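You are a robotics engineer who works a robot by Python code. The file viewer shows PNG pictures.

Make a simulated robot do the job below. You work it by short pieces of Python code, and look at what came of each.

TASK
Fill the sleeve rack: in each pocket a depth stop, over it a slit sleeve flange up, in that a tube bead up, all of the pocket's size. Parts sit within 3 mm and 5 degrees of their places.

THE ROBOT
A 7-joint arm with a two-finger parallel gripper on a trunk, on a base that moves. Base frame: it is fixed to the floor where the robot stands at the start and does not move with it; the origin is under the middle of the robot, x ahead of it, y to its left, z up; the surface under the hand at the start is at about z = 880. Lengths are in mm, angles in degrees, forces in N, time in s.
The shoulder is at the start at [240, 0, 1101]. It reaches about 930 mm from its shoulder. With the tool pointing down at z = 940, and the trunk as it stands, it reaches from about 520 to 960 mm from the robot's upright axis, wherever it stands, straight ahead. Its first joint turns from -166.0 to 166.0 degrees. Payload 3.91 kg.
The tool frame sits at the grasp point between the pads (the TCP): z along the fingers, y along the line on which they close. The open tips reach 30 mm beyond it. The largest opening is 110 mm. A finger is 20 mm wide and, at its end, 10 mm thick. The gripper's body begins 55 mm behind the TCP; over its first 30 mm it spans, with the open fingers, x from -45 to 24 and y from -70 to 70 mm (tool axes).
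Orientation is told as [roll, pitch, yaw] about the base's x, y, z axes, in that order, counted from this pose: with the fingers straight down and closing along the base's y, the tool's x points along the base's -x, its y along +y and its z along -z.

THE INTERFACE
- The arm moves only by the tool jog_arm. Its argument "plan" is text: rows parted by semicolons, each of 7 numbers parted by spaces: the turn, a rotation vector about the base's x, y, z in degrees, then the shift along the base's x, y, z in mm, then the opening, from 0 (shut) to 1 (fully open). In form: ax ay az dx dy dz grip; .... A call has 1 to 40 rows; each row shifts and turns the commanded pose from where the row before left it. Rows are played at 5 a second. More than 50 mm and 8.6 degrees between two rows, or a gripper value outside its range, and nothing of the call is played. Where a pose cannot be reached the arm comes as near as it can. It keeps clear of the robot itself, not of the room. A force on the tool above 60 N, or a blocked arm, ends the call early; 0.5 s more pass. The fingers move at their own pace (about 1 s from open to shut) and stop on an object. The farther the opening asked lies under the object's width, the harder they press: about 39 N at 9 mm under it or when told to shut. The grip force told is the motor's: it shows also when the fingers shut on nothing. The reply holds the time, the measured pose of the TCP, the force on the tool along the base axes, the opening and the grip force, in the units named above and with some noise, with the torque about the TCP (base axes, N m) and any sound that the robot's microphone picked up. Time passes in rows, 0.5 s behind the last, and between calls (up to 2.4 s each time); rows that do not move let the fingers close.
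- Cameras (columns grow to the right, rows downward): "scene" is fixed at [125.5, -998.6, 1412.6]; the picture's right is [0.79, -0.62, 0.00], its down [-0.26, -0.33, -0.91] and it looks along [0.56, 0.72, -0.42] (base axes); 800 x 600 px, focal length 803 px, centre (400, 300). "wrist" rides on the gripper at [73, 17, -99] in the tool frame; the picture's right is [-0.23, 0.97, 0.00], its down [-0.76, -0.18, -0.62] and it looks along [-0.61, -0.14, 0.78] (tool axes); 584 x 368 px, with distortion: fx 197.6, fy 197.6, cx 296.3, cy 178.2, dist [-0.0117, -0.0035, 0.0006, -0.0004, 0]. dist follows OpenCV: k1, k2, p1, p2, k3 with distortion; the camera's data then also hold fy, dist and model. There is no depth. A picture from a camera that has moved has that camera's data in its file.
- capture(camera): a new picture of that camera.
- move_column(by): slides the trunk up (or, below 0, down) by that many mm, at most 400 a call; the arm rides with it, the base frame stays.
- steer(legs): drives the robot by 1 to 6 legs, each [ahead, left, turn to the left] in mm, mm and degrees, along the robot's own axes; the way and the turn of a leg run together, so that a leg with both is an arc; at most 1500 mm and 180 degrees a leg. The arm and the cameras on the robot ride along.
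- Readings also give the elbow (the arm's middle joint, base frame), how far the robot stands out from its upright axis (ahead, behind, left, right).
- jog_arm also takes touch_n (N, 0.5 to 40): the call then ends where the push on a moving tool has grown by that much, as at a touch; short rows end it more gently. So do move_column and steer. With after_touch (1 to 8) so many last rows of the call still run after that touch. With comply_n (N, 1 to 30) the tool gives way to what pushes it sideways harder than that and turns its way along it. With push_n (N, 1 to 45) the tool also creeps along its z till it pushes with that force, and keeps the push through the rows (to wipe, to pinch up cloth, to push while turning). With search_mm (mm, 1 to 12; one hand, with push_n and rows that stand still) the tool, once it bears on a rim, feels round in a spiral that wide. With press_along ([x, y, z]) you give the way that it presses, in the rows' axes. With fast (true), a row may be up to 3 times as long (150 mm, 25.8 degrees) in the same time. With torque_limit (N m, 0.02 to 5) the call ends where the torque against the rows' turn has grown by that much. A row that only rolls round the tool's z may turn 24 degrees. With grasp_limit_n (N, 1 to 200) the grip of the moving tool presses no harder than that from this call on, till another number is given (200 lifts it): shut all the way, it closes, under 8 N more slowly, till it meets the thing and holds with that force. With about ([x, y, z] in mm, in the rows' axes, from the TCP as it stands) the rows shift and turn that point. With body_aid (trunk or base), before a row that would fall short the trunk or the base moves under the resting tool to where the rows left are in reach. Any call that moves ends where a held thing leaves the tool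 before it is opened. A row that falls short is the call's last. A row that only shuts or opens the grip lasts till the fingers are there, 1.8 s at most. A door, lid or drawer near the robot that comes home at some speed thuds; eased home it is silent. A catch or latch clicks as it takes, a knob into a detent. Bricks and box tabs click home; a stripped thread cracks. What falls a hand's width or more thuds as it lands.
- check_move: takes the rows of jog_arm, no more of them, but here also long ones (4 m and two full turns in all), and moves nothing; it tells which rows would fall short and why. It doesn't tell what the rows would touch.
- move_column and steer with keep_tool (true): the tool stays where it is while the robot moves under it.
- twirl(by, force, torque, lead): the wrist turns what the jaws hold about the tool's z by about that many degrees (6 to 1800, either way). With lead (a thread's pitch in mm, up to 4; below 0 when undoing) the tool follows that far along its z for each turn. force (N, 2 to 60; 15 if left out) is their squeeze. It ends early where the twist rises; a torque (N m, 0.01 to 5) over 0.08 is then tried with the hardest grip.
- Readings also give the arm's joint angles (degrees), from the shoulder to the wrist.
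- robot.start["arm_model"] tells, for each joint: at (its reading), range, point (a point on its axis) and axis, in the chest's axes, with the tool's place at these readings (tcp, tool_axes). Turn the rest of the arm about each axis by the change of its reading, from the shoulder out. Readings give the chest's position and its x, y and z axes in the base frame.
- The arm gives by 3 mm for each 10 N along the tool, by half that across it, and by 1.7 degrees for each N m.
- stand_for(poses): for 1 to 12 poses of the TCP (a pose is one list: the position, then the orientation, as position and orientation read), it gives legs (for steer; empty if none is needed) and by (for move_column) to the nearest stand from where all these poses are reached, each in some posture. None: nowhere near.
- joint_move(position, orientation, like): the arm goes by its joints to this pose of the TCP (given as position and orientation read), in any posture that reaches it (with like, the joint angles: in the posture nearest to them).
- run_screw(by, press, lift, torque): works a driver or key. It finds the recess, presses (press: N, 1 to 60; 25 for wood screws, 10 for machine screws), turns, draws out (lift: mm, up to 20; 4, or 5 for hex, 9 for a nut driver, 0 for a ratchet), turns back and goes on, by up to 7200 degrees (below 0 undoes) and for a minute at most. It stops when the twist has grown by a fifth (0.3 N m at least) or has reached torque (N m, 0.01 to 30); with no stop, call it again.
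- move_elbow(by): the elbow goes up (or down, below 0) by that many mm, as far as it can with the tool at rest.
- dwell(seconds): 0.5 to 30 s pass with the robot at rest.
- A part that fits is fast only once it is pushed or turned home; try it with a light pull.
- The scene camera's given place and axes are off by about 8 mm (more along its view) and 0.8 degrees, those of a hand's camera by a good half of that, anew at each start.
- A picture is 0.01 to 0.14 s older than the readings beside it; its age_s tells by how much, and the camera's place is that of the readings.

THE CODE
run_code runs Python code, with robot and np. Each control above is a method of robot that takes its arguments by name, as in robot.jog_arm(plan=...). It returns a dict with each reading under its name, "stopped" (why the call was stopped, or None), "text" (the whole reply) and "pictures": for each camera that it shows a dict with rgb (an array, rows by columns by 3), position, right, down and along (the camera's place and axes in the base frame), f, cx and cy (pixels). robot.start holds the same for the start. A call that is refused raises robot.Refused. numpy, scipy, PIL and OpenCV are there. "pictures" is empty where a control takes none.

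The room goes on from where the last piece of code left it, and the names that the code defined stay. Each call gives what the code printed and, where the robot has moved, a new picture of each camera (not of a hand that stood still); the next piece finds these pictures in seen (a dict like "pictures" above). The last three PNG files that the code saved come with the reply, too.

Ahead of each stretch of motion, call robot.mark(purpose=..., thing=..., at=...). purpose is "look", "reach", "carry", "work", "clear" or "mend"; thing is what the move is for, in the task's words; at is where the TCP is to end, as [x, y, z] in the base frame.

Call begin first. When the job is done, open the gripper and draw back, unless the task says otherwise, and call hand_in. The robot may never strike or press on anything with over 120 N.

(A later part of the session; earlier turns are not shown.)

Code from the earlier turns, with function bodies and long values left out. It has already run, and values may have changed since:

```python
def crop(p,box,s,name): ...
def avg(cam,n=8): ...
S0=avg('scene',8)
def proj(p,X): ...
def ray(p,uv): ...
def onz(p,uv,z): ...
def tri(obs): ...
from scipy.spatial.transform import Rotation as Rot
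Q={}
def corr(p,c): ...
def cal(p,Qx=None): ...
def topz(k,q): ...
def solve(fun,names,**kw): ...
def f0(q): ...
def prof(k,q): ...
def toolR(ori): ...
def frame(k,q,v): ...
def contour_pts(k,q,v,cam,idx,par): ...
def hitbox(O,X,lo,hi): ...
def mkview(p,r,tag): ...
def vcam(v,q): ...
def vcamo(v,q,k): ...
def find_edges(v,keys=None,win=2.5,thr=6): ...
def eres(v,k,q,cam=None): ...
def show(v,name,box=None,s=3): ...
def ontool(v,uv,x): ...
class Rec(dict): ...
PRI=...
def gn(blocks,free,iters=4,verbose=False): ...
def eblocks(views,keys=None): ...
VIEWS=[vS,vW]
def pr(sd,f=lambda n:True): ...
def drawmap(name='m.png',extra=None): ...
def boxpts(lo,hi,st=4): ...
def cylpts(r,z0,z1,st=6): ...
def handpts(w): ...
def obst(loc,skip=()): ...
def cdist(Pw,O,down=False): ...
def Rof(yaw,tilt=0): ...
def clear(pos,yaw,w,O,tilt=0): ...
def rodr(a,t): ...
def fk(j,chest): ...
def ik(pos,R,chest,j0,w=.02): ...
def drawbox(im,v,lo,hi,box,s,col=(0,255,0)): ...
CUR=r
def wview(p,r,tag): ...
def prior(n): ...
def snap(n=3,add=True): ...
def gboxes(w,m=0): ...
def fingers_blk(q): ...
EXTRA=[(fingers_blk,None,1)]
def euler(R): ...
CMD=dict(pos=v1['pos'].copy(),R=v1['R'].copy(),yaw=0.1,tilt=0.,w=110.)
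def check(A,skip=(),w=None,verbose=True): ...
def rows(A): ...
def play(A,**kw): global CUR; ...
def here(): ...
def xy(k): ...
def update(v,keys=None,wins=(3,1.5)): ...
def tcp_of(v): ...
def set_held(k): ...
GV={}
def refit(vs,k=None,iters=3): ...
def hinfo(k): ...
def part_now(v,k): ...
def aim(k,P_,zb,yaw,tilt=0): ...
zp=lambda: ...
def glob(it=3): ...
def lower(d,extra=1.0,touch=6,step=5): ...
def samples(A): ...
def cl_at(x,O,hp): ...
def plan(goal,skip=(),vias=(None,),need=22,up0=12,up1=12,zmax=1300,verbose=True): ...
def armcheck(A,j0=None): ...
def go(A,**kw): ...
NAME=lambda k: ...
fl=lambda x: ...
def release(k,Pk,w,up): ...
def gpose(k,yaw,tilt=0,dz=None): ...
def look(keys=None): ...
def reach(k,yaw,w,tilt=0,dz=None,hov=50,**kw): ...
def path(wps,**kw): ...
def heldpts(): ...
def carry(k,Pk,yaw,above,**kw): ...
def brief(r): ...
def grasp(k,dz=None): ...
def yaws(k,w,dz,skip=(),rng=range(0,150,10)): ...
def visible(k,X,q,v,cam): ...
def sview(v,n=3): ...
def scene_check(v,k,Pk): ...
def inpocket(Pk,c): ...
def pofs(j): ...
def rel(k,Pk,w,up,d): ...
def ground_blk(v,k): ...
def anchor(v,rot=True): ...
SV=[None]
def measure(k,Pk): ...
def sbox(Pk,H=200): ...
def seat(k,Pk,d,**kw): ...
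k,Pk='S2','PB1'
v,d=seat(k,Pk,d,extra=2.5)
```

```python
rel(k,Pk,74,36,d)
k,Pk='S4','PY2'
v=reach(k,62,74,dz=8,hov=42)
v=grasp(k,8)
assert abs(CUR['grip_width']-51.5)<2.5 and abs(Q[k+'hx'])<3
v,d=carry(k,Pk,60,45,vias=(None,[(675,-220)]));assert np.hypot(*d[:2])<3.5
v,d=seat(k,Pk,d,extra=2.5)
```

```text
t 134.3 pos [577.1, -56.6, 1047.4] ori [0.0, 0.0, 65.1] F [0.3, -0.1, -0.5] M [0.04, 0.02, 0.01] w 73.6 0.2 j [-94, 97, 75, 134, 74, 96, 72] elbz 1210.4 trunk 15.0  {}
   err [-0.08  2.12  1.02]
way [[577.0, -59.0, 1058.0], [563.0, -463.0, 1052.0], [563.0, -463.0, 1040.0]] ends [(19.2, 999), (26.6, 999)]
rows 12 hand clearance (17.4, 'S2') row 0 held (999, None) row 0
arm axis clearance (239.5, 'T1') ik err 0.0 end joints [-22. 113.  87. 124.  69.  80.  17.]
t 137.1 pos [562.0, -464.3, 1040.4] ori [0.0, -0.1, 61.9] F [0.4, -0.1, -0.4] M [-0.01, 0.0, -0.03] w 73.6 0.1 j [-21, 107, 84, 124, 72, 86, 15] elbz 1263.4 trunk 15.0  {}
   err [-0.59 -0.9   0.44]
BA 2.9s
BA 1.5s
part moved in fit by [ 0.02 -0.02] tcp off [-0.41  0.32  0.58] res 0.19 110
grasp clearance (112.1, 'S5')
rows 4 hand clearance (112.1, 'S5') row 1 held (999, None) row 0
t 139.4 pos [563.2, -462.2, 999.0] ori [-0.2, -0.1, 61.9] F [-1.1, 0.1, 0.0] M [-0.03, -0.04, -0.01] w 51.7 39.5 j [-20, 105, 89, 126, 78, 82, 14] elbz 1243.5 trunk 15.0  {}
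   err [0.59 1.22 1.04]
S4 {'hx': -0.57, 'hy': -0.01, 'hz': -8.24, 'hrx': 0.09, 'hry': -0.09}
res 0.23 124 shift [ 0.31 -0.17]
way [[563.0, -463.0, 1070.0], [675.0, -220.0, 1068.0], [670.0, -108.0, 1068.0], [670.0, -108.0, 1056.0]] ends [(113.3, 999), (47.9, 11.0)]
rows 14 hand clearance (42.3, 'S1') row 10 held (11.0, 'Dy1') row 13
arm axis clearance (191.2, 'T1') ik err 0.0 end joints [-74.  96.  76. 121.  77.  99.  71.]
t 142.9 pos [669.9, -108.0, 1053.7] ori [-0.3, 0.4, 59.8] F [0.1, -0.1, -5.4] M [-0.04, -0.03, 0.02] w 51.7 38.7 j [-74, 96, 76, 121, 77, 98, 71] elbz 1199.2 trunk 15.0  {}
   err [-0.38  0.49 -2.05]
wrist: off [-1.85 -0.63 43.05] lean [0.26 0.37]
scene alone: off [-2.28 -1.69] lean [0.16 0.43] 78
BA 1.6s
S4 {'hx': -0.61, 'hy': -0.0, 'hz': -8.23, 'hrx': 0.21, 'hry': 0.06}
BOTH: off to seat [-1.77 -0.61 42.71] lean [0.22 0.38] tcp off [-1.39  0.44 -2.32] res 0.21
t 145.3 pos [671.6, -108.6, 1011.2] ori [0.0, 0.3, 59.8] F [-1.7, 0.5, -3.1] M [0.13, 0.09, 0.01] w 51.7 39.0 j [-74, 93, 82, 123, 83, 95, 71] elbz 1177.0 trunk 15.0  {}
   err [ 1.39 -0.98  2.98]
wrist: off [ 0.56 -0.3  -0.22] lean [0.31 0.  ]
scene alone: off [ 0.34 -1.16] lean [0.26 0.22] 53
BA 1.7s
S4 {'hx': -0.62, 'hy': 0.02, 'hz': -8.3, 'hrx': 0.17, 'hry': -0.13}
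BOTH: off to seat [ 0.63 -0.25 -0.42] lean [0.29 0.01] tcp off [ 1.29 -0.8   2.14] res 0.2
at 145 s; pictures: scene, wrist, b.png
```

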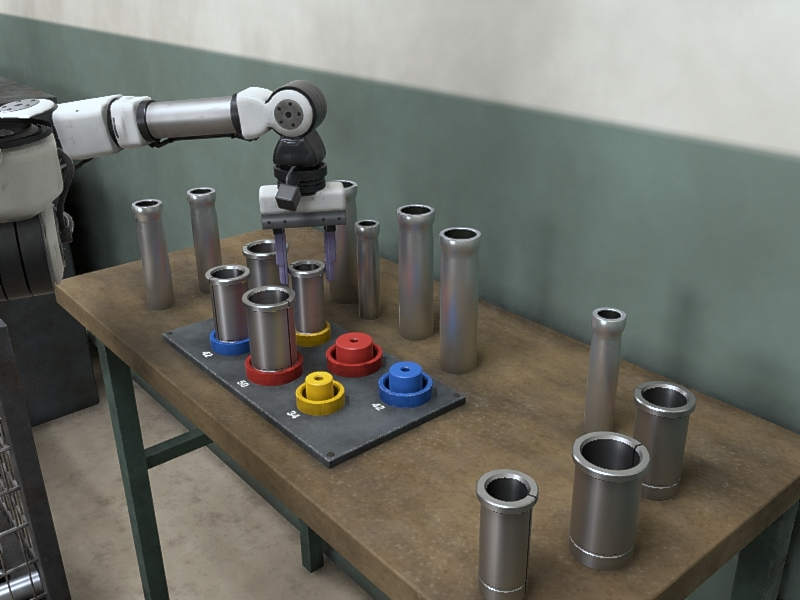

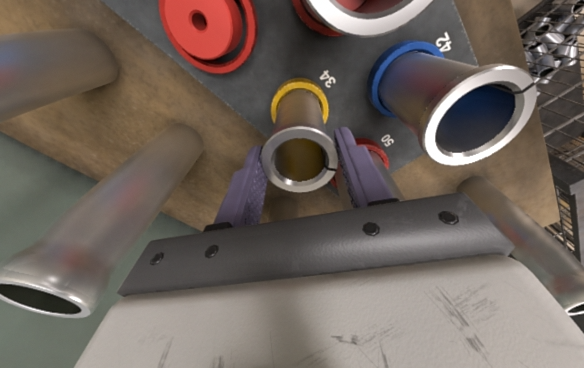

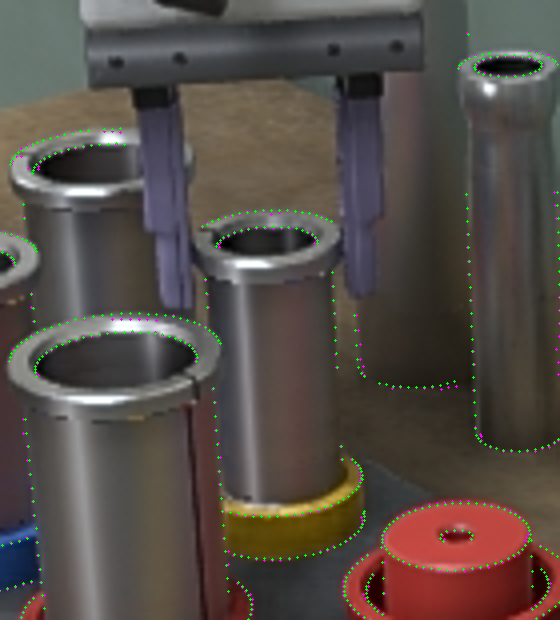

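```python
def seat(k,Pk,d,**kw):
    t=.6*pofs(inpocket(Pk,'D')) if k[0]=='S' else pofs(inpocket(Pk,'S'))
    r=lower((d-t)*[.78,.78,1],**kw);v,d=measure(k,Pk);show(SV[0],'b.png',sbox(Pk,130 if k[0]=='S' else 210),3)
    if abs(d[2])>1.2 or np.hypot(*d[:2])>1.6: show(v,'a.png',(200,50,420,220),5);raise RuntimeError('not seated')
    return v,d
rel(k,Pk,68,36,d)
k,Pk='S6','PR3'
v=reach(k,48,86,dz=8,hov=42)
v=grasp(k,8)
assert abs(CUR['grip_width']-67.4)<2.5 and abs(Q[k+'hx'])<3
v,d=carry(k,Pk,48,45,vias=(None,));assert np.hypot(*d[:2])<3.5
v,d=seat(k,Pk,d,extra=2.5)
```

```text
t 146.9 pos [672.3, -107.2, 1043.7] ori [-0.1, 0.3, 59.8] F [0.1, 0.5, 0.3] M [0.01, 0.0, -0.01] w 67.4 0.0 j [-74, 96, 78, 121, 78, 98, 72] elbz 1191.7 trunk 15.0  {}
   err [ 0.8   1.22 -2.66]
way [[671.0, -108.0, 1058.0], [648.0, -643.0, 1052.0], [648.0, -643.0, 1040.0]] ends [(19.5, 999), (25.8, 999)]
rows 15 hand clearance (17.5, 'S4') row 0 held (999, None) row 0
arm axis clearance (187.8, 'T1') ik err 0.0 end joints [  8. 102.  89.  83.  79.  92.  40.]
t 150.4 pos [649.2, -640.9, 1040.2] ori [-0.1, 0.2, 47.9] F [0.2, -0.6, 0.1] M [-0.04, 0.03, 0.0] w 85.8 0.0 j [8, 102, 90, 83, 78, 91, 40] elbz 1230.4 trunk 15.0  {}
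   err [1.16 1.62 0.28]
BA 3.3s
BA 1.7s
part moved in fit by [0.02 0.05] tcp off [ 0.48  0.56 -0.65] res 0.21 134
grasp clearance (32.9, 'S5')
rows 4 hand clearance (32.9, 'S5') row 3 held (999, None) row 0
t 152.8 pos [647.0, -642.7, 997.4] ori [-0.3, 0.1, 47.8] F [0.1, -0.5, -0.9] M [0.0, -0.12, -0.02] w 67.6 39.2 j [8, 99, 93, 85, 81, 88, 40] elbz 1209.3 trunk 15.0  {}
   err [-1.06 -0.23 -0.53]
S6 {'hx': 0.75, 'hy': -0.02, 'hz': -7.07, 'hrx': 0.23, 'hry': -0.21}
res 0.18 125 shift [-0.15 -0.04]
way [[647.0, -643.0, 1039.0], [672.0, -215.0, 1082.0], [672.0, -215.0, 1055.0]] ends [(37.9, 50.2), (37.1, 10.9)]
rows 14 hand clearance (34.3, 'S1') row 13 held (10.9, 'Dr3') row 13
arm axis clearance (173.5, 'T1') ik err 0.0 end joints [-60.  97.  76. 123.  77.  98.  67.]
t 156.1 pos [673.4, -214.3, 1054.8] ori [-0.3, 0.1, 47.8] F [-0.4, -0.5, -6.6] M [-0.02, 0.0, 0.0] w 67.6 39.0 j [-60, 97, 76, 123, 77, 97, 67] elbz 1205.5 trunk 15.0  {}
   err [1.62 0.53 0.24]
wrist: off [ 0.94 -1.03 45.5 ] lean [-0.05 -0.05]
scene alone: off [ 0.89 -1.68] lean [-0.09  0.25] 129
BA 2.0s
S6 {'hx': 0.77, 'hy': 0.0, 'hz': -7.02, 'hrx': 0.29, 'hry': -0.19}
BOTH: off to seat [ 1.05 -1.03 45.38] lean [-0.07 -0.02] tcp off [ 0.84 -0.44  0.31] res 0.21
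t 159.0 pos [671.9, -213.9, 1009.8] ori [-0.3, 0.1, 47.8] F [-1.2, -0.2, -5.7] M [-0.01, 0.04, -0.03] w 67.6 38.9 j [-60, 94, 82, 125, 82, 94, 67] elbz 1183.3 trunk 15.0 stopped in row 11: the force on the tool changed by as much as was ask {}
   err [0.08 0.81 2.81]
wrist: off [ 0.17  0.51 -0.15] lean [-0.1  -0.12]
scene alone: off [ 0.02 -0.2 ] lean [-0.09  0.22] 85
BA 1.9s
S6 {'hx': 0.77, 'hy': -0.01, 'hz': -7.06, 'hrx': 0.28, 'hry': -0.27}
BOTH: off to seat [ 0.25  0.54 -0.27] lean [-0.11 -0.11] tcp off [-0.17  0.03 -0.53] res 0.21
at 159 s; pictures: scene, wrist, b.png
```

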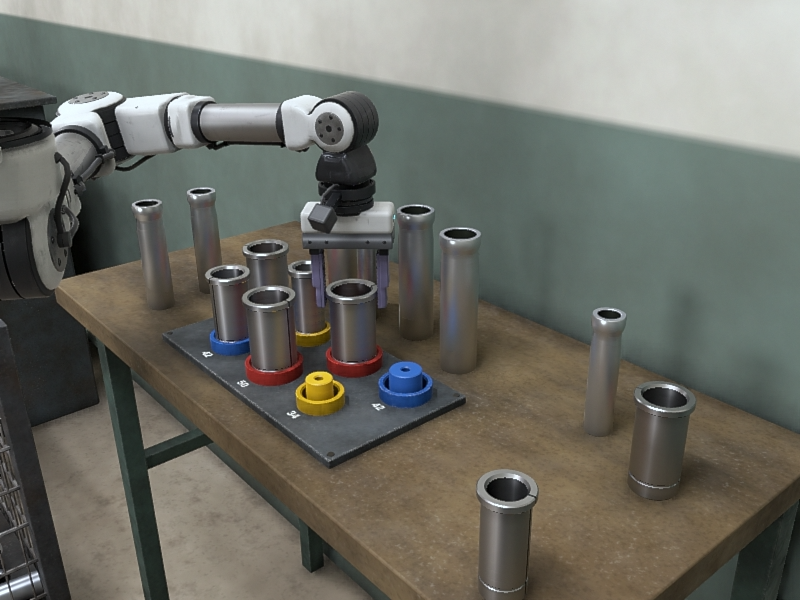

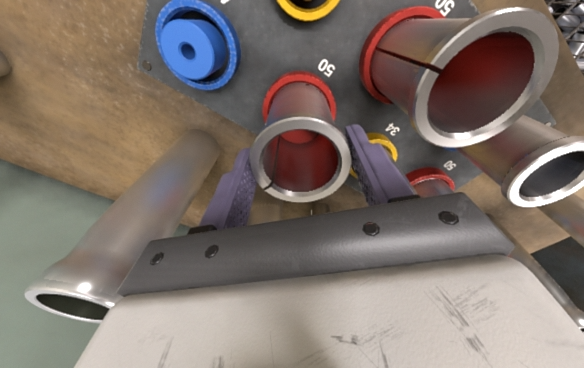

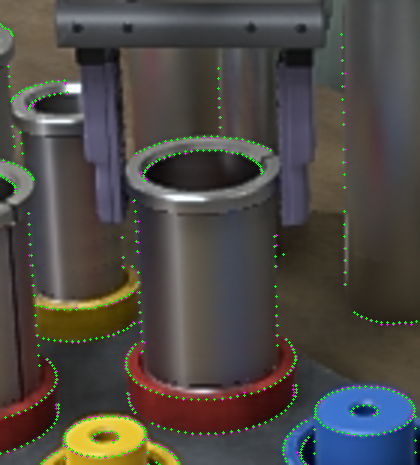

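```python
rel(k,Pk,82,36,d)
k,Pk='S5','PY1'
v=reach(k,48,72,dz=8,hov=42)
v=grasp(k,8)
assert abs(CUR['grip_width']-51.5)<2.5 and abs(Q[k+'hx'])<3
v,d=carry(k,Pk,48,45,vias=(None,));assert np.hypot(*d[:2])<3.5
v,d=seat(k,Pk,d,extra=2.5)
```

```text
t 160.6 pos [670.5, -214.5, 1045.5] ori [-0.3, 0.1, 47.8] F [-0.9, 0.2, 0.4] M [0.03, -0.01, 0.02] w 82.6 0.1 j [-60, 97, 78, 124, 78, 96, 67] elbz 1201.8 trunk 15.0  {}
   err [-1.23 -0.63  0.23]
way [[672.0, -214.0, 1057.0], [541.0, -619.0, 1052.0], [541.0, -619.0, 1040.0]] ends [(18.3, 999), (26.2, 999)]
rows 13 hand clearance (16.5, 'S6') row 0 held (999, None) row 0
arm axis clearance (177.2, 'T1') ik err 0.0 end joints [  6. 104.  88. 103.  76.  89.  24.]
t 163.6 pos [540.1, -619.1, 1039.4] ori [-0.2, 0.0, 47.8] F [-0.6, 0.2, 0.8] M [0.01, -0.02, -0.01] w 71.3 0.0 j [6, 105, 89, 103, 75, 88, 24] elbz 1248.9 trunk 15.0  {}
   err [-0.85 -0.26 -0.53]
BA 3.8s
BA 2.0s
part moved in fit by [-0.02 -0.02] tcp off [-0.54 -0.95 -0.91] res 0.19 114
grasp clearance (999, None)
rows 4 hand clearance (999, None) row 0 held (999, None) row 0
t 165.9 pos [541.9, -617.6, 997.9] ori [-0.2, 0.0, 47.8] F [0.0, 0.8, 0.5] M [0.01, 0.01, -0.01] w 51.6 39.0 j [6, 102, 92, 104, 79, 85, 23] elbz 1230.0 trunk 15.0  {}
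   err [ 0.97  1.26 -0.03]
S5 {'hx': -0.96, 'hy': -0.01, 'hz': -7.4, 'hrx': 0.2, 'hry': -0.09}
res 0.21 117 shift [-0.51  0.41]
way [[541.0, -618.0, 1009.0], [582.0, -268.0, 1067.0], [582.0, -268.0, 1055.0]] ends [(999, 999), (49.0, 11.1)]
rows 11 hand clearance (46.9, 'S1') row 10 held (11.1, 'Dy2') row 10
arm axis clearance (181.9, 'T1') ik err 0.0 end joints [-57.  98.  73. 137.  72.  96.  49.]
t 168.4 pos [583.8, -268.4, 1054.7] ori [0.0, 0.2, 47.9] F [0.2, 1.0, -4.8] M [0.02, 0.03, 0.01] w 51.6 38.8 j [-57, 99, 73, 137, 71, 95, 50] elbz 1215.1 trunk 15.0  {}
   err [ 1.54 -0.58 -0.18]
wrist: off [ 0.84 -0.62 45.31] lean [ 0.21 -0.15]
scene alone: off [ 0.88 -0.76] lean [0.35 0.04] 99
BA 1.8s
S5 {'hx': -1.28, 'hy': 0.08, 'hz': -6.93, 'hrx': 0.2, 'hry': -0.11}
BOTH: off to seat [ 0.84 -0.67 45.35] lean [ 0.18 -0.15] tcp off [ 1.33 -0.39 -0.11] res 0.18
t 170.8 pos [582.2, -268.5, 1009.8] ori [0.0, 0.2, 47.9] F [-1.0, 1.0, -0.1] M [0.02, -0.03, -0.03] w 51.6 38.7 j [-57, 96, 80, 139, 79, 92, 50] elbz 1196.0 trunk 15.0  {}
   err [-0.59 -0.84  2.89]
wrist: off [-0.24  0.24  0.12] lean [ 0.21 -0.16]
scene alone: off [-0.79 -0.57] lean [0.27 0.01] 74
BA 1.8s
S5 {'hx': -1.06, 'hy': 0.06, 'hz': -7.24, 'hrx': 0.26, 'hry': -0.14}
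BOTH: off to seat [-0.2   0.34 -0.14] lean [ 0.25 -0.17] tcp off [-0.26  0.27  2.7 ] res 0.22
at 171 s; pictures: scene, wrist, b.png
```

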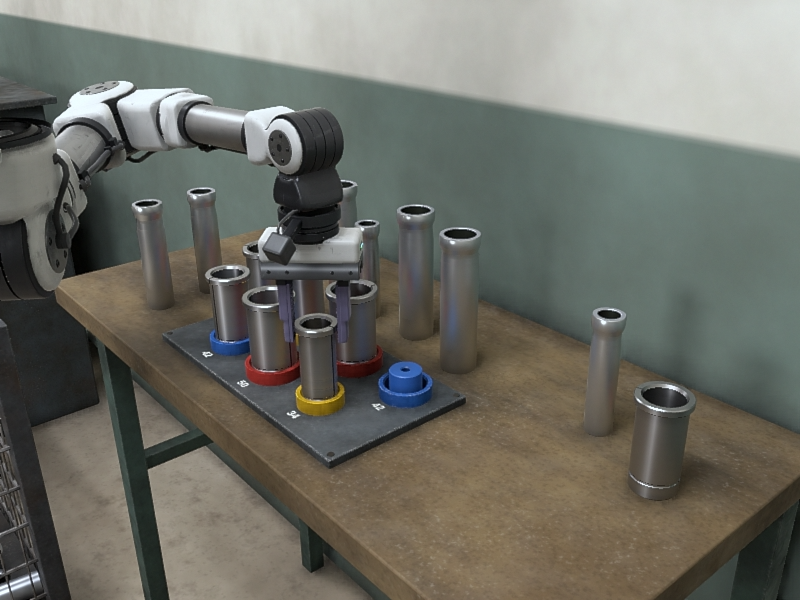

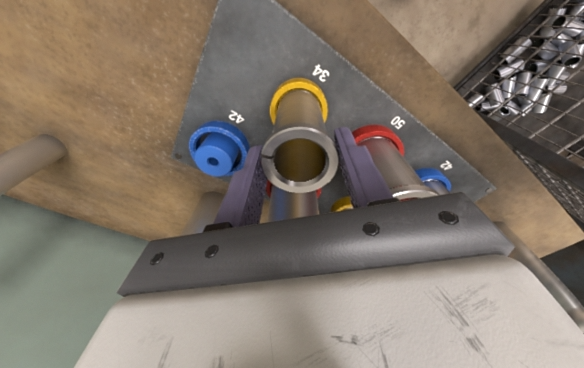

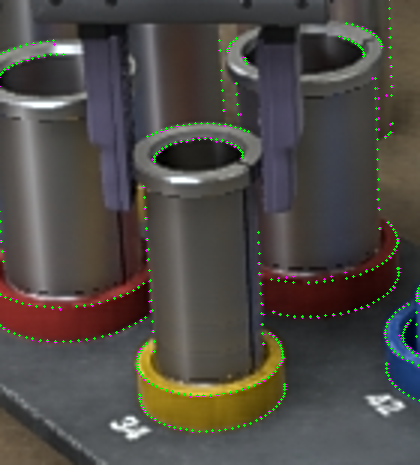

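```python
rel(k,Pk,76,36,d)
k,Pk='S7','PB2'
v=reach(k,48,76,dz=8,hov=42)
v=grasp(k,8)
assert abs(CUR['grip_width']-59.5)<2.5 and abs(Q[k+'hx'])<3
v,d=carry(k,Pk,48,45,vias=(None,));assert np.hypot(*d[:2])<3.5
v,d=seat(k,Pk,d,extra=2.5)
sd=glob(1);pr(sd,lambda n:n[0]=='T')
```

```text
t 173.2 pos [581.4, -267.5, 1045.1] ori [0.0, 0.2, 47.9] F [-0.6, -0.2, -0.2] M [0.02, 0.0, 0.0] w 75.6 0.1 j [-57, 98, 74, 138, 73, 94, 50] elbz 1213.7 trunk 16.0  {}
   err [-1.13 -0.11 -0.51]
way [[583.0, -267.0, 1058.0], [769.0, -616.0, 1052.0], [769.0, -616.0, 1040.0]] ends [(20.8, 999), (25.5, 999)]
rows 12 hand clearance (18.2, 'S5') row 0 held (999, None) row 0
arm axis clearance (188.8, 'T1') ik err 0.0 end joints [  9. 100.  90.  63.  81.  94.  60.]
t 176.0 pos [768.6, -617.8, 1037.1] ori [0.2, 0.1, 47.9] F [0.8, -0.3, -0.5] M [0.01, 0.03, 0.0] w 75.6 0.2 j [9, 100, 91, 63, 80, 94, 60] elbz 1214.6 trunk 16.0  {}
   err [ 0.06 -1.98 -2.86]
BA 3.5s
BA 1.9s
part moved in fit by [-0.01 -0.09] tcp off [-0.73  0.23 -2.74] res 0.19 122
grasp clearance (49.9, 'T7')
rows 4 hand clearance (49.9, 'T7') row 3 held (999, None) row 0
t 178.3 pos [770.1, -617.6, 998.2] ori [0.0, 0.1, 47.9] F [-1.0, 1.2, 0.2] M [-0.06, 0.02, -0.02] w 59.4 39.1 j [8, 97, 93, 64, 82, 90, 60] elbz 1194.2 trunk 16.0  {}
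   err [ 1.57 -1.7   0.27]
S7 {'hx': 0.4, 'hy': 0.04, 'hz': -8.53, 'hrx': -0.0, 'hry': -0.17}
res 0.21 128 shift [ 0.24 -0.41]
way [[769.0, -617.0, 1026.0], [674.0, -319.0, 1068.0], [674.0, -319.0, 1056.0]] ends [(51.3, 65.0), (47.2, 11.2)]
rows 11 hand clearance (23.8, 'T7') row 4 held (11.2, 'Db2') row 10
arm axis clearance (180.3, 'T6') ik err 0.0 end joints [-44. 101.  79. 119.  75.  94.  55.]
t 181.0 pos [677.4, -318.2, 1056.7] ori [0.1, 0.1, 47.9] F [0.4, -0.1, -5.4] M [0.01, 0.0, -0.01] w 59.4 39.5 j [-44, 101, 79, 118, 75, 94, 56] elbz 1227.8 trunk 16.0  {}
   err [3.28 1.04 0.67]
wrist: off [ 1.04  0.87 45.91] lean [ 0.08 -0.14]
scene alone: off [1.01 0.7 ] lean [ 0.23 -0.17] 129
BA 1.9s
S7 {'hx': 0.41, 'hy': 0.01, 'hz': -8.44, 'hrx': 0.11, 'hry': -0.07}
BOTH: off to seat [ 1.15  0.89 45.79] lean [ 0.08 -0.14] tcp off [1.52 0.87 0.68] res 0.19
t 184.2 pos [674.7, -319.2, 1011.4] ori [-0.1, 0.1, 47.9] F [-0.5, 0.0, -4.6] M [-0.03, 0.02, 0.01] w 59.4 38.9 j [-44, 98, 84, 121, 80, 90, 55] elbz 1207.2 trunk 16.0 stopped in row 12: the force on the tool changed by as much as was ask {}
   err [-0.17 -0.09  2.98]
wrist: off [ 0.33 -0.5  -0.26] lean [-0.15 -0.11]
scene alone: off [-0.08 -0.65] lean [0.13 0.03] 85
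BA 2.0s
S7 {'hx': 0.34, 'hy': 0.05, 'hz': -8.42, 'hrx': 0.1, 'hry': -0.22}
BOTH: off to seat [ 0.29 -0.43 -0.33] lean [-0.09 -0.12] tcp off [-0.18 -0.41 -0.84] res 0.15
BA 2.0s
T1x=563.56(0.16) T1y=165.61(0.21) T2x=655.97(0.16) T2y=171.93(0.21) T3x=804.41(0.15) T3y=-2.44(0.19) T4x=795.27(0.15) T4y=-82.86(0.18) T5x=809.88(0.15) T5y=-177.26(0.18) T6x=789.64(0.15) T6y=-289.85(0.18) T7x=809.83(0.18) T7y=-510.62(0.20) Tb=1.96(0.03) Th34=149.40(0.06) Th42=169.46(0.07) Th50=189.39(0.07) Tri34=-4.66(0.03) Tri42=-4.44(0.03) Tri50=-4.93(0.04) Tro=-0.04(0.02)
at 184 s; pictures: scene, wrist, b.png
```

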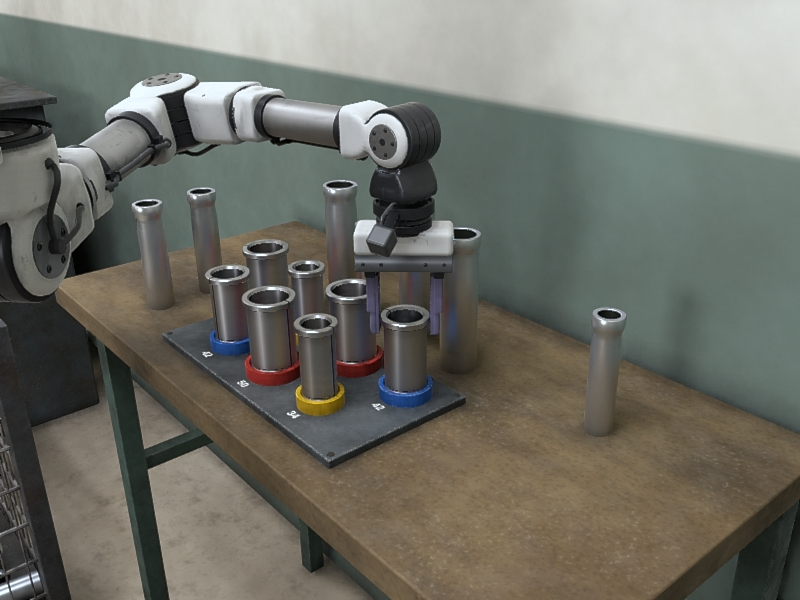

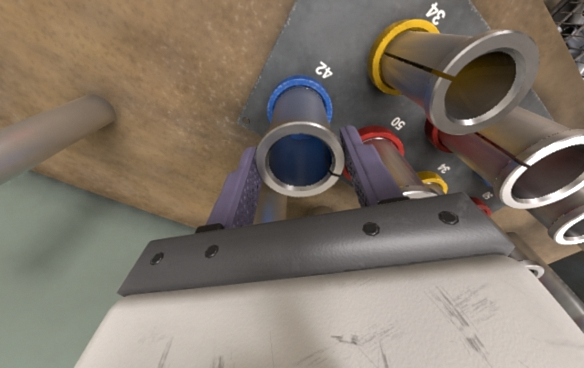

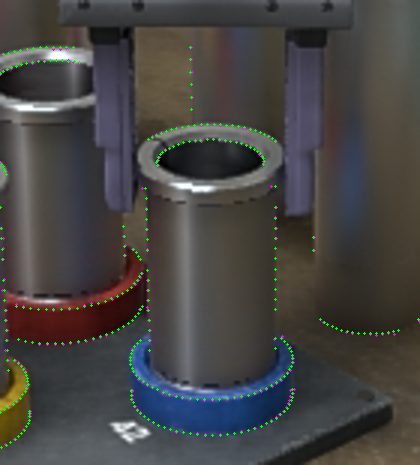

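```python
rel(k,Pk,74,36,d)
k,Pk='T7','PY1'
v=reach(k,48,58,dz=5,hov=42)
v=grasp(k,5);show(v,'c.png',(200,30,420,220),3)
assert abs(CUR['grip_width']-37.5)<3 and abs(Q[k+'hx'])<3
v,d=carry(k,Pk,48,121,vias=(None,[(620,-400)]))
show(v,'a.png',(200,20,420,220),4);show(SV[0],'b.png',sbox(Pk,260),4)
```

```text
t 185.9 pos [673.9, -320.0, 1046.6] ori [-0.1, 0.1, 47.9] F [-0.2, -0.4, -0.9] M [0.0, 0.02, -0.02] w 74.8 0.1 j [-44, 101, 80, 119, 76, 93, 56] elbz 1224.8 trunk 16.0  {}
   err [-0.62 -0.39  0.04]
way [[675.0, -320.0, 1059.0], [810.0, -511.0, 1088.0], [810.0, -511.0, 1076.0]] ends [(19.5, 999), (23.3, 999)]
rows 9 hand clearance (17.4, 'S7') row 0 held (999, None) row 0
arm axis clearance (193.7, 'T6') ik err 0.0 end joints [ -5. 103.  87.  70.  79.  97.  66.]
t 188.2 pos [809.9, -509.4, 1075.8] ori [0.1, 0.1, 47.9] F [0.2, -0.7, 0.5] M [0.01, 0.02, 0.02] w 57.4 0.1 j [-6, 103, 88, 71, 78, 96, 66] elbz 1234.8 trunk 16.0  {}
   err [ 0.07  1.22 -0.27]
BA 4.0s
BA 2.0s
part moved in fit by [-0.01 -0.01] tcp off [-0.74  1.26 -0.15] res 0.27 79
grasp clearance (999, None)
rows 4 hand clearance (999, None) row 0 held (999, None) row 0
t 189.9 pos [811.5, -511.2, 1034.8] ori [0.0, 0.1, 47.9] F [0.0, 0.3, 0.3] M [-0.02, 0.01, -0.01] w 37.3 38.8 j [-6, 100, 90, 72, 80, 93, 66] elbz 1212.9 trunk 16.0  {}
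   err [ 1.68 -0.57  0.72]
T7 {'hx': -0.2, 'hy': 0.18, 'hz': -5.07, 'hrx': 0.09, 'hry': -0.25}
res 0.31 90 shift [ 0.16 -0.12]
way [[810.0, -511.0, 1046.0], [620.0, -400.0, 1138.0], [581.0, -269.0, 1195.0], [581.0, -269.0, 1168.0]] ends [(999, 999), (139.7, 11.1)]
rows 12 hand clearance (96.8, 'S7') row 4 held (11.1, 'S5') row 11
arm axis clearance (175.0, 'T6') ik err 0.0 end joints [-54. 103.  57. 127.  58. 107.  49.]
t 192.8 pos [582.8, -269.2, 1166.7] ori [0.0, 0.1, 47.9] F [-0.8, -0.9, -4.0] M [0.01, 0.03, -0.01] w 37.3 39.2 j [-56, 107, 58, 128, 57, 103, 52] elbz 1275.0 trunk 16.0  {}
   err [ 1.32 -0.38 -1.  ]
wrist: off [ 1.03 -1.26 85.47] lean [ 0.08 -0.17]
scene alone: off [ 0.09 -2.69] lean [0.26 0.1 ] 104
BA 2.4s
T7 {'hx': -0.25, 'hy': 0.17, 'hz': -4.97, 'hrx': 0.18, 'hry': -0.12}
BOTH: off to seat [ 1.05 -1.11 85.17] lean [ 0.16 -0.12] tcp off [ 1.76 -0.73 -1.09] res 0.26
at 193 s; pictures: scene, wrist, c.png, a.png, b.png
```

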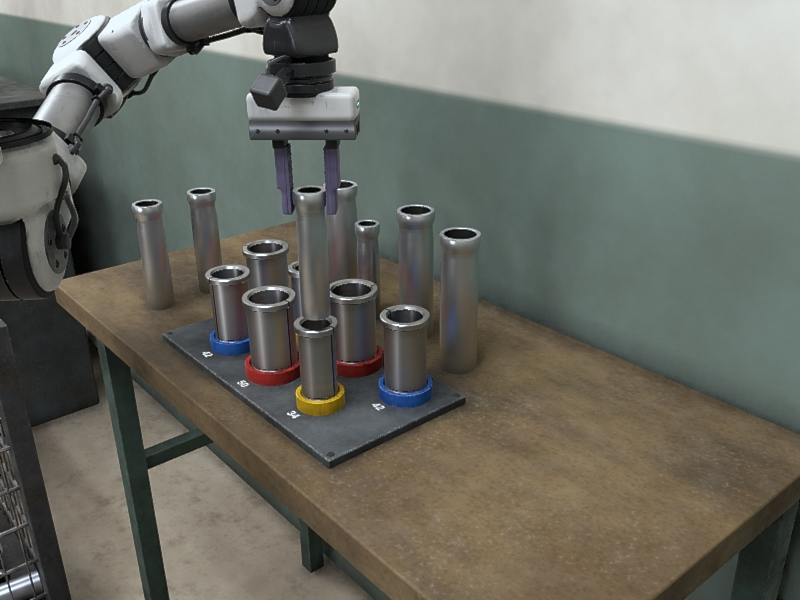

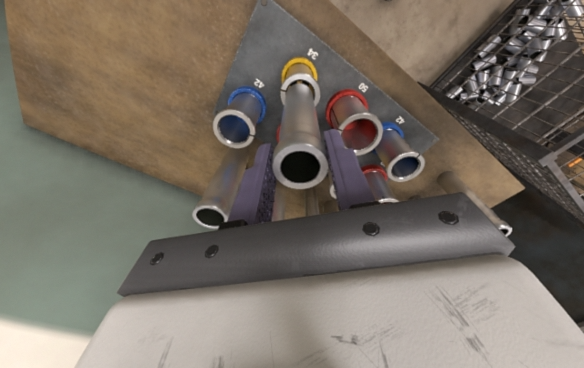

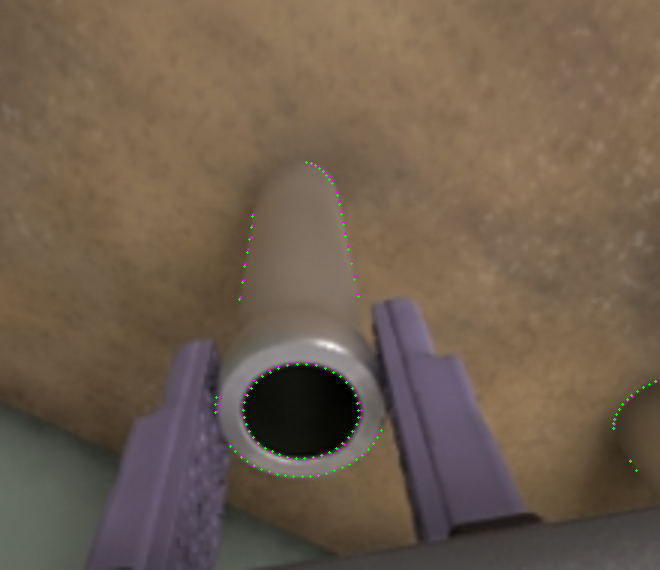

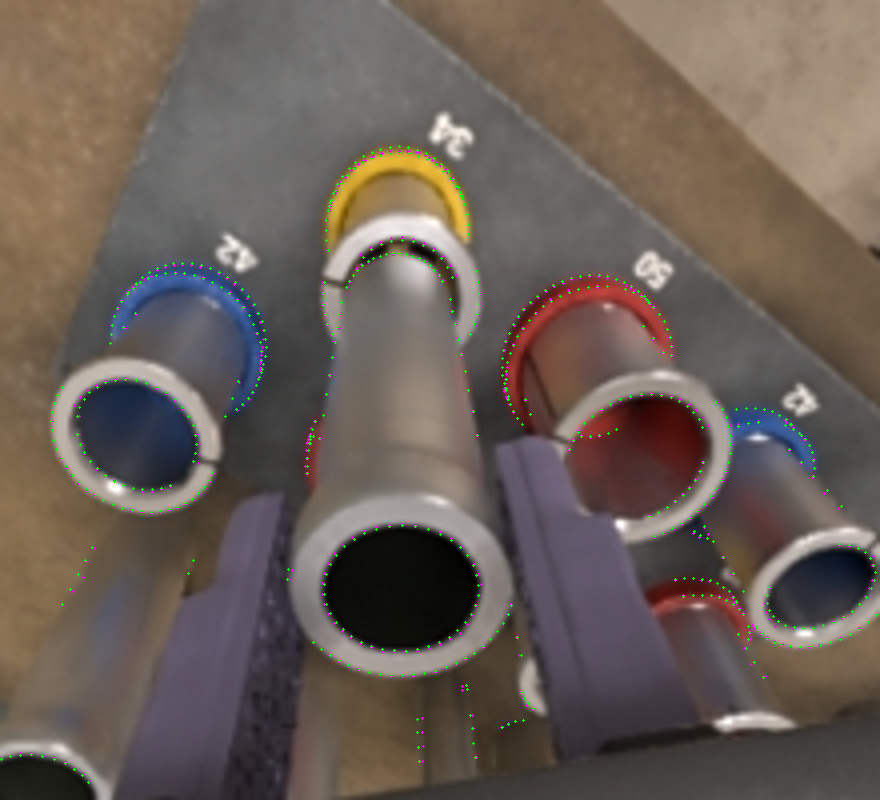

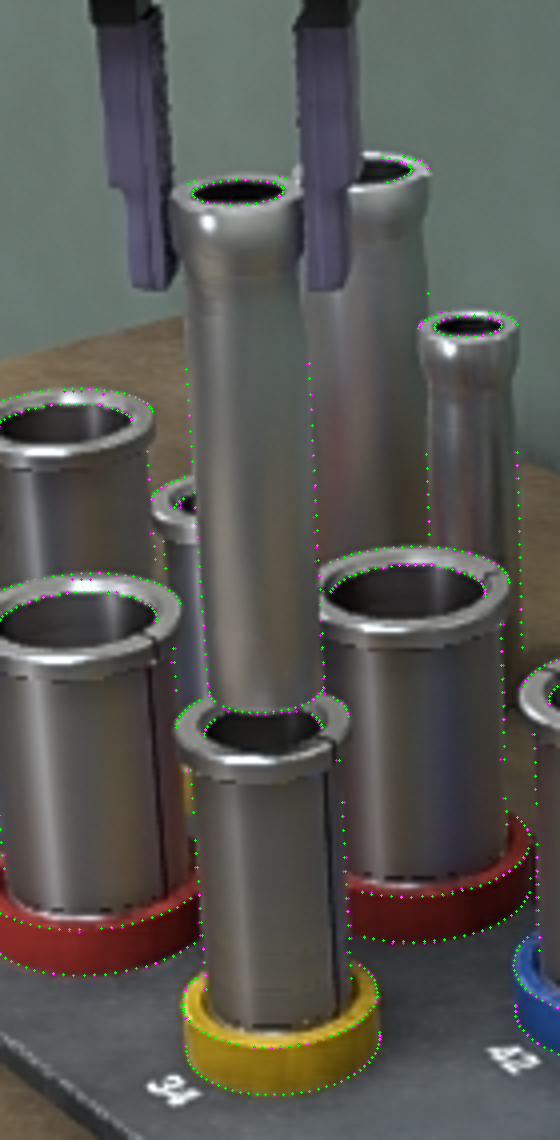

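```python
print(pofs('S5'))
v,d=seat(k,Pk,d,extra=2.5,touch=6)
```

```text
[0.09 0.47 0.  ]
t 197.3 pos [580.1, -268.7, 1082.7] ori [-0.1, 0.0, 47.9] F [0.7, 0.4, -2.3] M [-0.06, -0.09, -0.01] w 37.3 38.7 j [-57, 101, 69, 136, 67, 96, 50] elbz 1232.3 trunk 15.0 stopped in row 19: the force on the tool changed by as much as was ask {}
   err [-2.39 -0.38  3.76]
wrist: off [-0.59  0.19  1.35] lean [-0.26 -0.18]
scene alone: off [-1.18 -1.91] lean [-0.04  0.32] 58
BA 2.5s
T7 {'hx': -0.2, 'hy': 0.12, 'hz': -5.05, 'hrx': 0.08, 'hry': -0.38}
BOTH: off to seat [-0.29  0.27  1.  ] lean [-0.28 -0.16] tcp off [ 0.57  0.44 -0.2 ] res 0.33
at 197 s; pictures: scene, wrist, b.png
```

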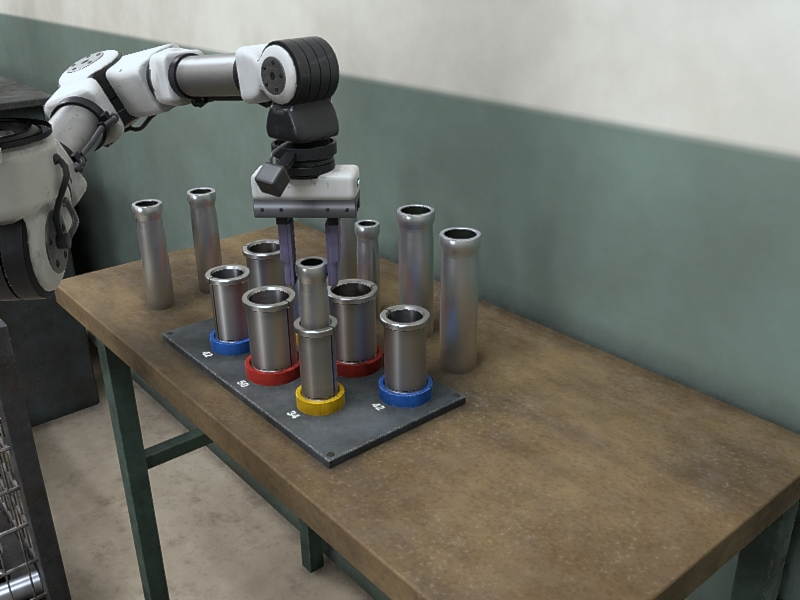

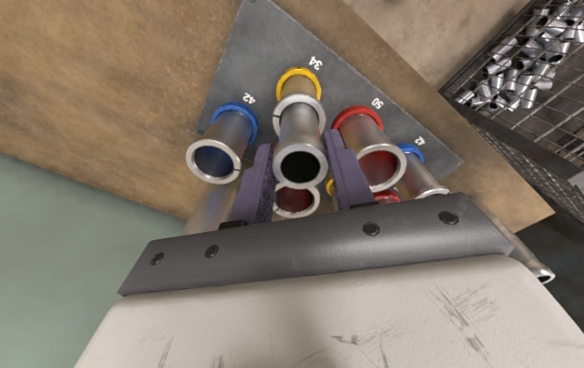

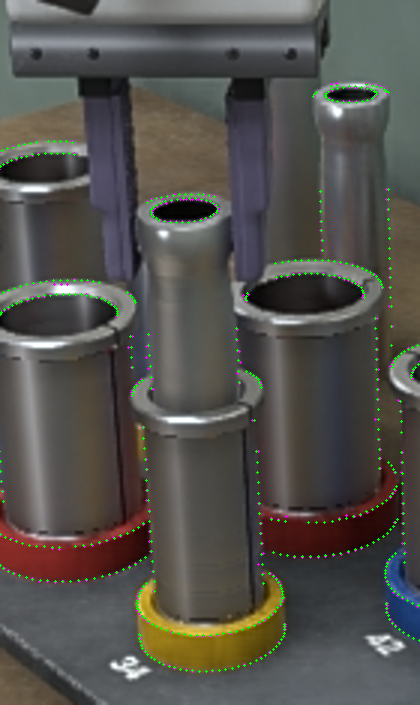

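```python
def rel(k,Pk,w,up,d):
    release(k,Pk,w,up)
    for n,x in zip(('px','py'),d[:2]): Q[k+n]=float(x)*.7;PRI[k+n]=(float(x)*.7,.8)
    PRI[k+'pz']=(0,3.)
rel(k,Pk,72,38,d)
k,Pk='T6','PR1'
v=reach(k,50,72,dz=5,hov=42);print('T7',Q['T7px'],Q['T7py'],Q['T7pz'])
v=grasp(k,5)
assert abs(CUR['grip_width']-53.4)<3 and abs(Q[k+'hx'])<3
v,d=carry(k,Pk,52,121,vias=(None,))
show(v,'a.png',(200,20,420,220),4);show(SV[0],'b.png',sbox(Pk,280),3)
```

```text
t 199.1 pos [580.7, -268.8, 1120.5] ori [-0.1, 0.0, 47.9] F [0.1, -0.4, 0.3] M [-0.01, 0.01, 0.01] w 72.3 0.0 j [-57, 103, 64, 133, 62, 99, 51] elbz 1250.5 trunk 15.0  {}
   err [ 0.03 -0.54  0.  ]
way [[581.0, -268.0, 1132.0], [790.0, -290.0, 1128.0], [790.0, -290.0, 1116.0]] ends [(24.7, 999), (22.9, 999)]
rows 8 hand clearance (19.3, 'T6') row 7 held (999, None) row 0
arm axis clearance (222.6, 'S2') ik err 0.0 end joints [-38. 103.  78.  93.  76. 101.  72.]
t 201.2 pos [789.1, -290.6, 1114.9] ori [-0.1, 0.0, 49.9] F [0.1, -0.5, -1.1] M [0.04, 0.0, 0.01] w 72.3 0.0 j [-38, 103, 78, 94, 76, 101, 72] elbz 1244.0 trunk 15.0  {}
   err [-0.56 -0.76 -1.11]
BA 4.9s
BA 2.6s
part moved in fit by [-0.01  0.01] tcp off [-1.07 -0.04 -0.86] res 0.36 109
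grasp clearance (62.6, 'T5')
T7 -0.2035278176619954 0.19151393119007024 0.0
rows 4 hand clearance (62.6, 'T5') row 3 held (999, None) row 0
t 203.5 pos [790.8, -290.0, 1073.3] ori [-0.2, 0.0, 49.9] F [-0.1, 0.8, -0.5] M [-0.03, -0.04, -0.01] w 53.3 38.6 j [-39, 100, 81, 96, 79, 98, 71] elbz 1220.8 trunk 15.0  {}
   err [ 1.15 -0.17 -0.7 ]
T6 {'hx': -1.65, 'hy': 0.17, 'hz': -3.99, 'hrx': 0.06, 'hry': -0.3}
res 0.45 115 shift [ 0.28 -0.03]
way [[790.0, -289.0, 1220.0], [580.0, -163.0, 1219.0], [580.0, -163.0, 1207.0]] ends [(63.0, 60.3), (119.3, 11.1)]
rows 13 hand clearance (63.0, 'T5') row 0 held (11.1, 'S1') row 12
arm axis clearance (210.7, 'T5') ik err 0.0 end joints [-71. 103.  51. 124.  55. 112.  63.]
t 206.6 pos [580.5, -163.2, 1208.8] ori [0.1, 0.0, 51.9] F [0.0, 0.3, -8.3] M [-0.01, -0.01, 0.01] w 53.3 38.8 j [-76, 110, 53, 124, 52, 106, 68] elbz 1295.7 trunk 15.0  {}
   err [ 0.67 -0.29  2.25]
wrist: off [ 0.65 -0.81 88.99] lean [-0.04 -0.41]
scene alone: off [-0.45 -3.5 ] lean [-0.03 -0.36] 128
BA 2.7s
T6 {'hx': -1.5, 'hy': 0.13, 'hz': -4.17, 'hrx': 0.17, 'hry': -0.15}
BOTH: off to seat [ 0.86 -0.69 88.38] lean [ 0.07 -0.29] tcp off [ 1.42 -0.84  2.41] res 0.36
at 207 s; pictures: scene, wrist, a.png, b.png
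```

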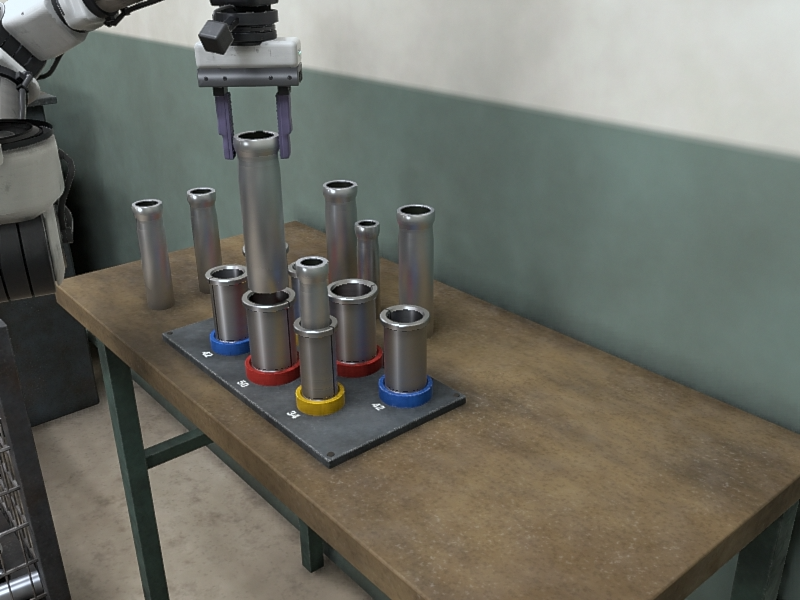

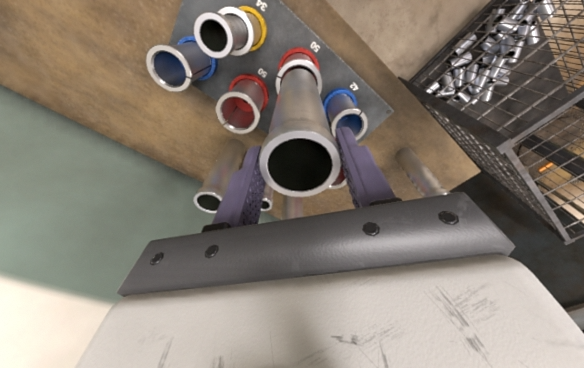

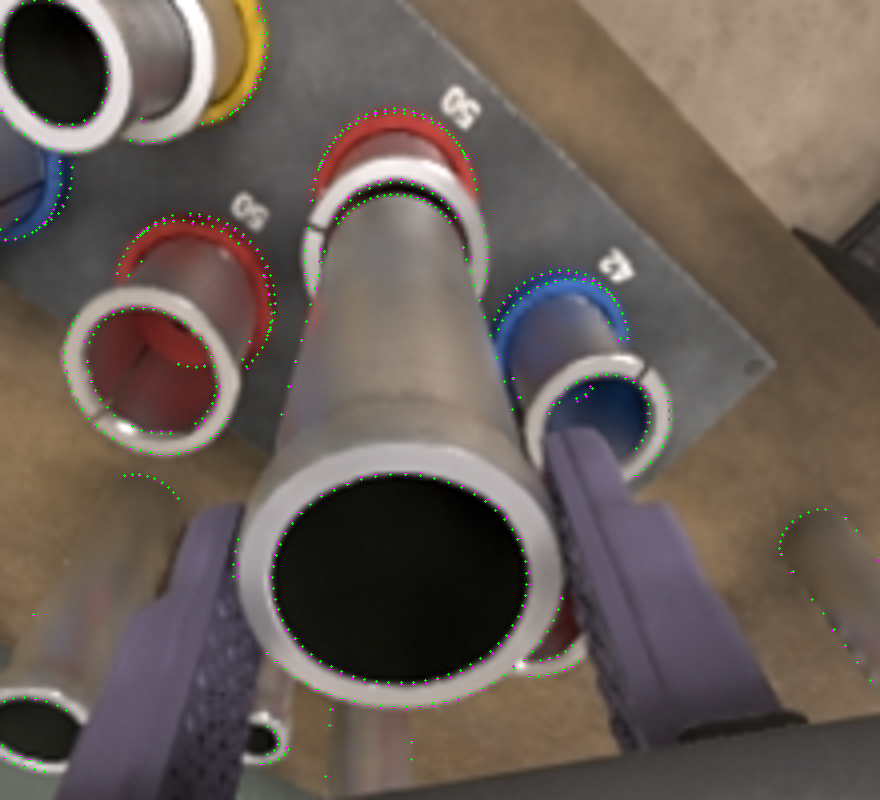

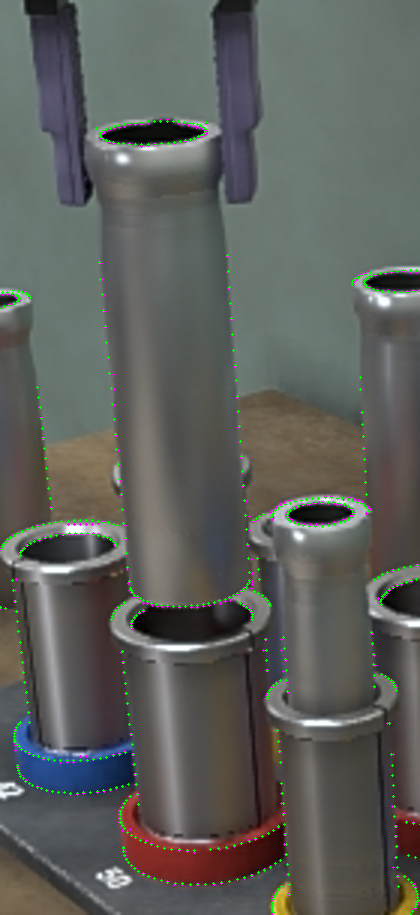

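```python
print(pofs('S1'),'T7',Q['T7px'],Q['T7py'],Q['T7pz'])
v,d=seat(k,Pk,d,extra=2.5,touch=7)
yaws('T2',64,5);yaws('T5',72,5);yaws('T4',56,5);yaws('T3',72,5);yaws('T1',64,5)
```

```text
[ 0.48 -0.22  0.  ] T7 -0.05894205784076284 0.6243572601856785 0.33447638300384425
t 210.9 pos [580.6, -164.3, 1122.5] ori [0.1, -0.1, 51.9] F [-0.3, -0.1, -8.7] M [-0.04, -0.02, -0.01] w 53.3 38.7 j [-77, 104, 63, 134, 61, 99, 66] elbz 1252.9 trunk 15.0 stopped in row 19: the force on the tool changed by as much as was ask {}
   err [-0.36 -0.92  4.42]
wrist: off [ 0.73 -0.11  1.91] lean [-0.28 -0.44]
scene alone: off [-1.27 -3.79] lean [0.1  0.09] 78
BA 3.0s
T6 {'hx': -1.46, 'hy': 0.12, 'hz': -4.26, 'hrx': 0.06, 'hry': -0.47}
BOTH: off to seat [0.91 0.38 1.46] lean [-0.23 -0.51] tcp off [-0.31  0.89 -0.38] res 0.35
Traceback (most recent call last):
  File "code46", line 3, in <module>
    v,d=seat(k,Pk,d,extra=2.5,touch=7)
        ~~~~^^^^^^^^^^^^^^^^^^^^^^^^^^
  File "code40", line 5, in seat
    if abs(d[2])>1.2 or np.hypot(*d[:2])>1.6: show(v,'a.png',(200,50,420,220),5);raise RuntimeError('not seated')
                                                                                 ^^^^^^^^^^^^^^^^^^^^^^^^^^^^^^^^
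RuntimeError: not seated
at 211 s; pictures: scene, wrist, b.png, a.png
```

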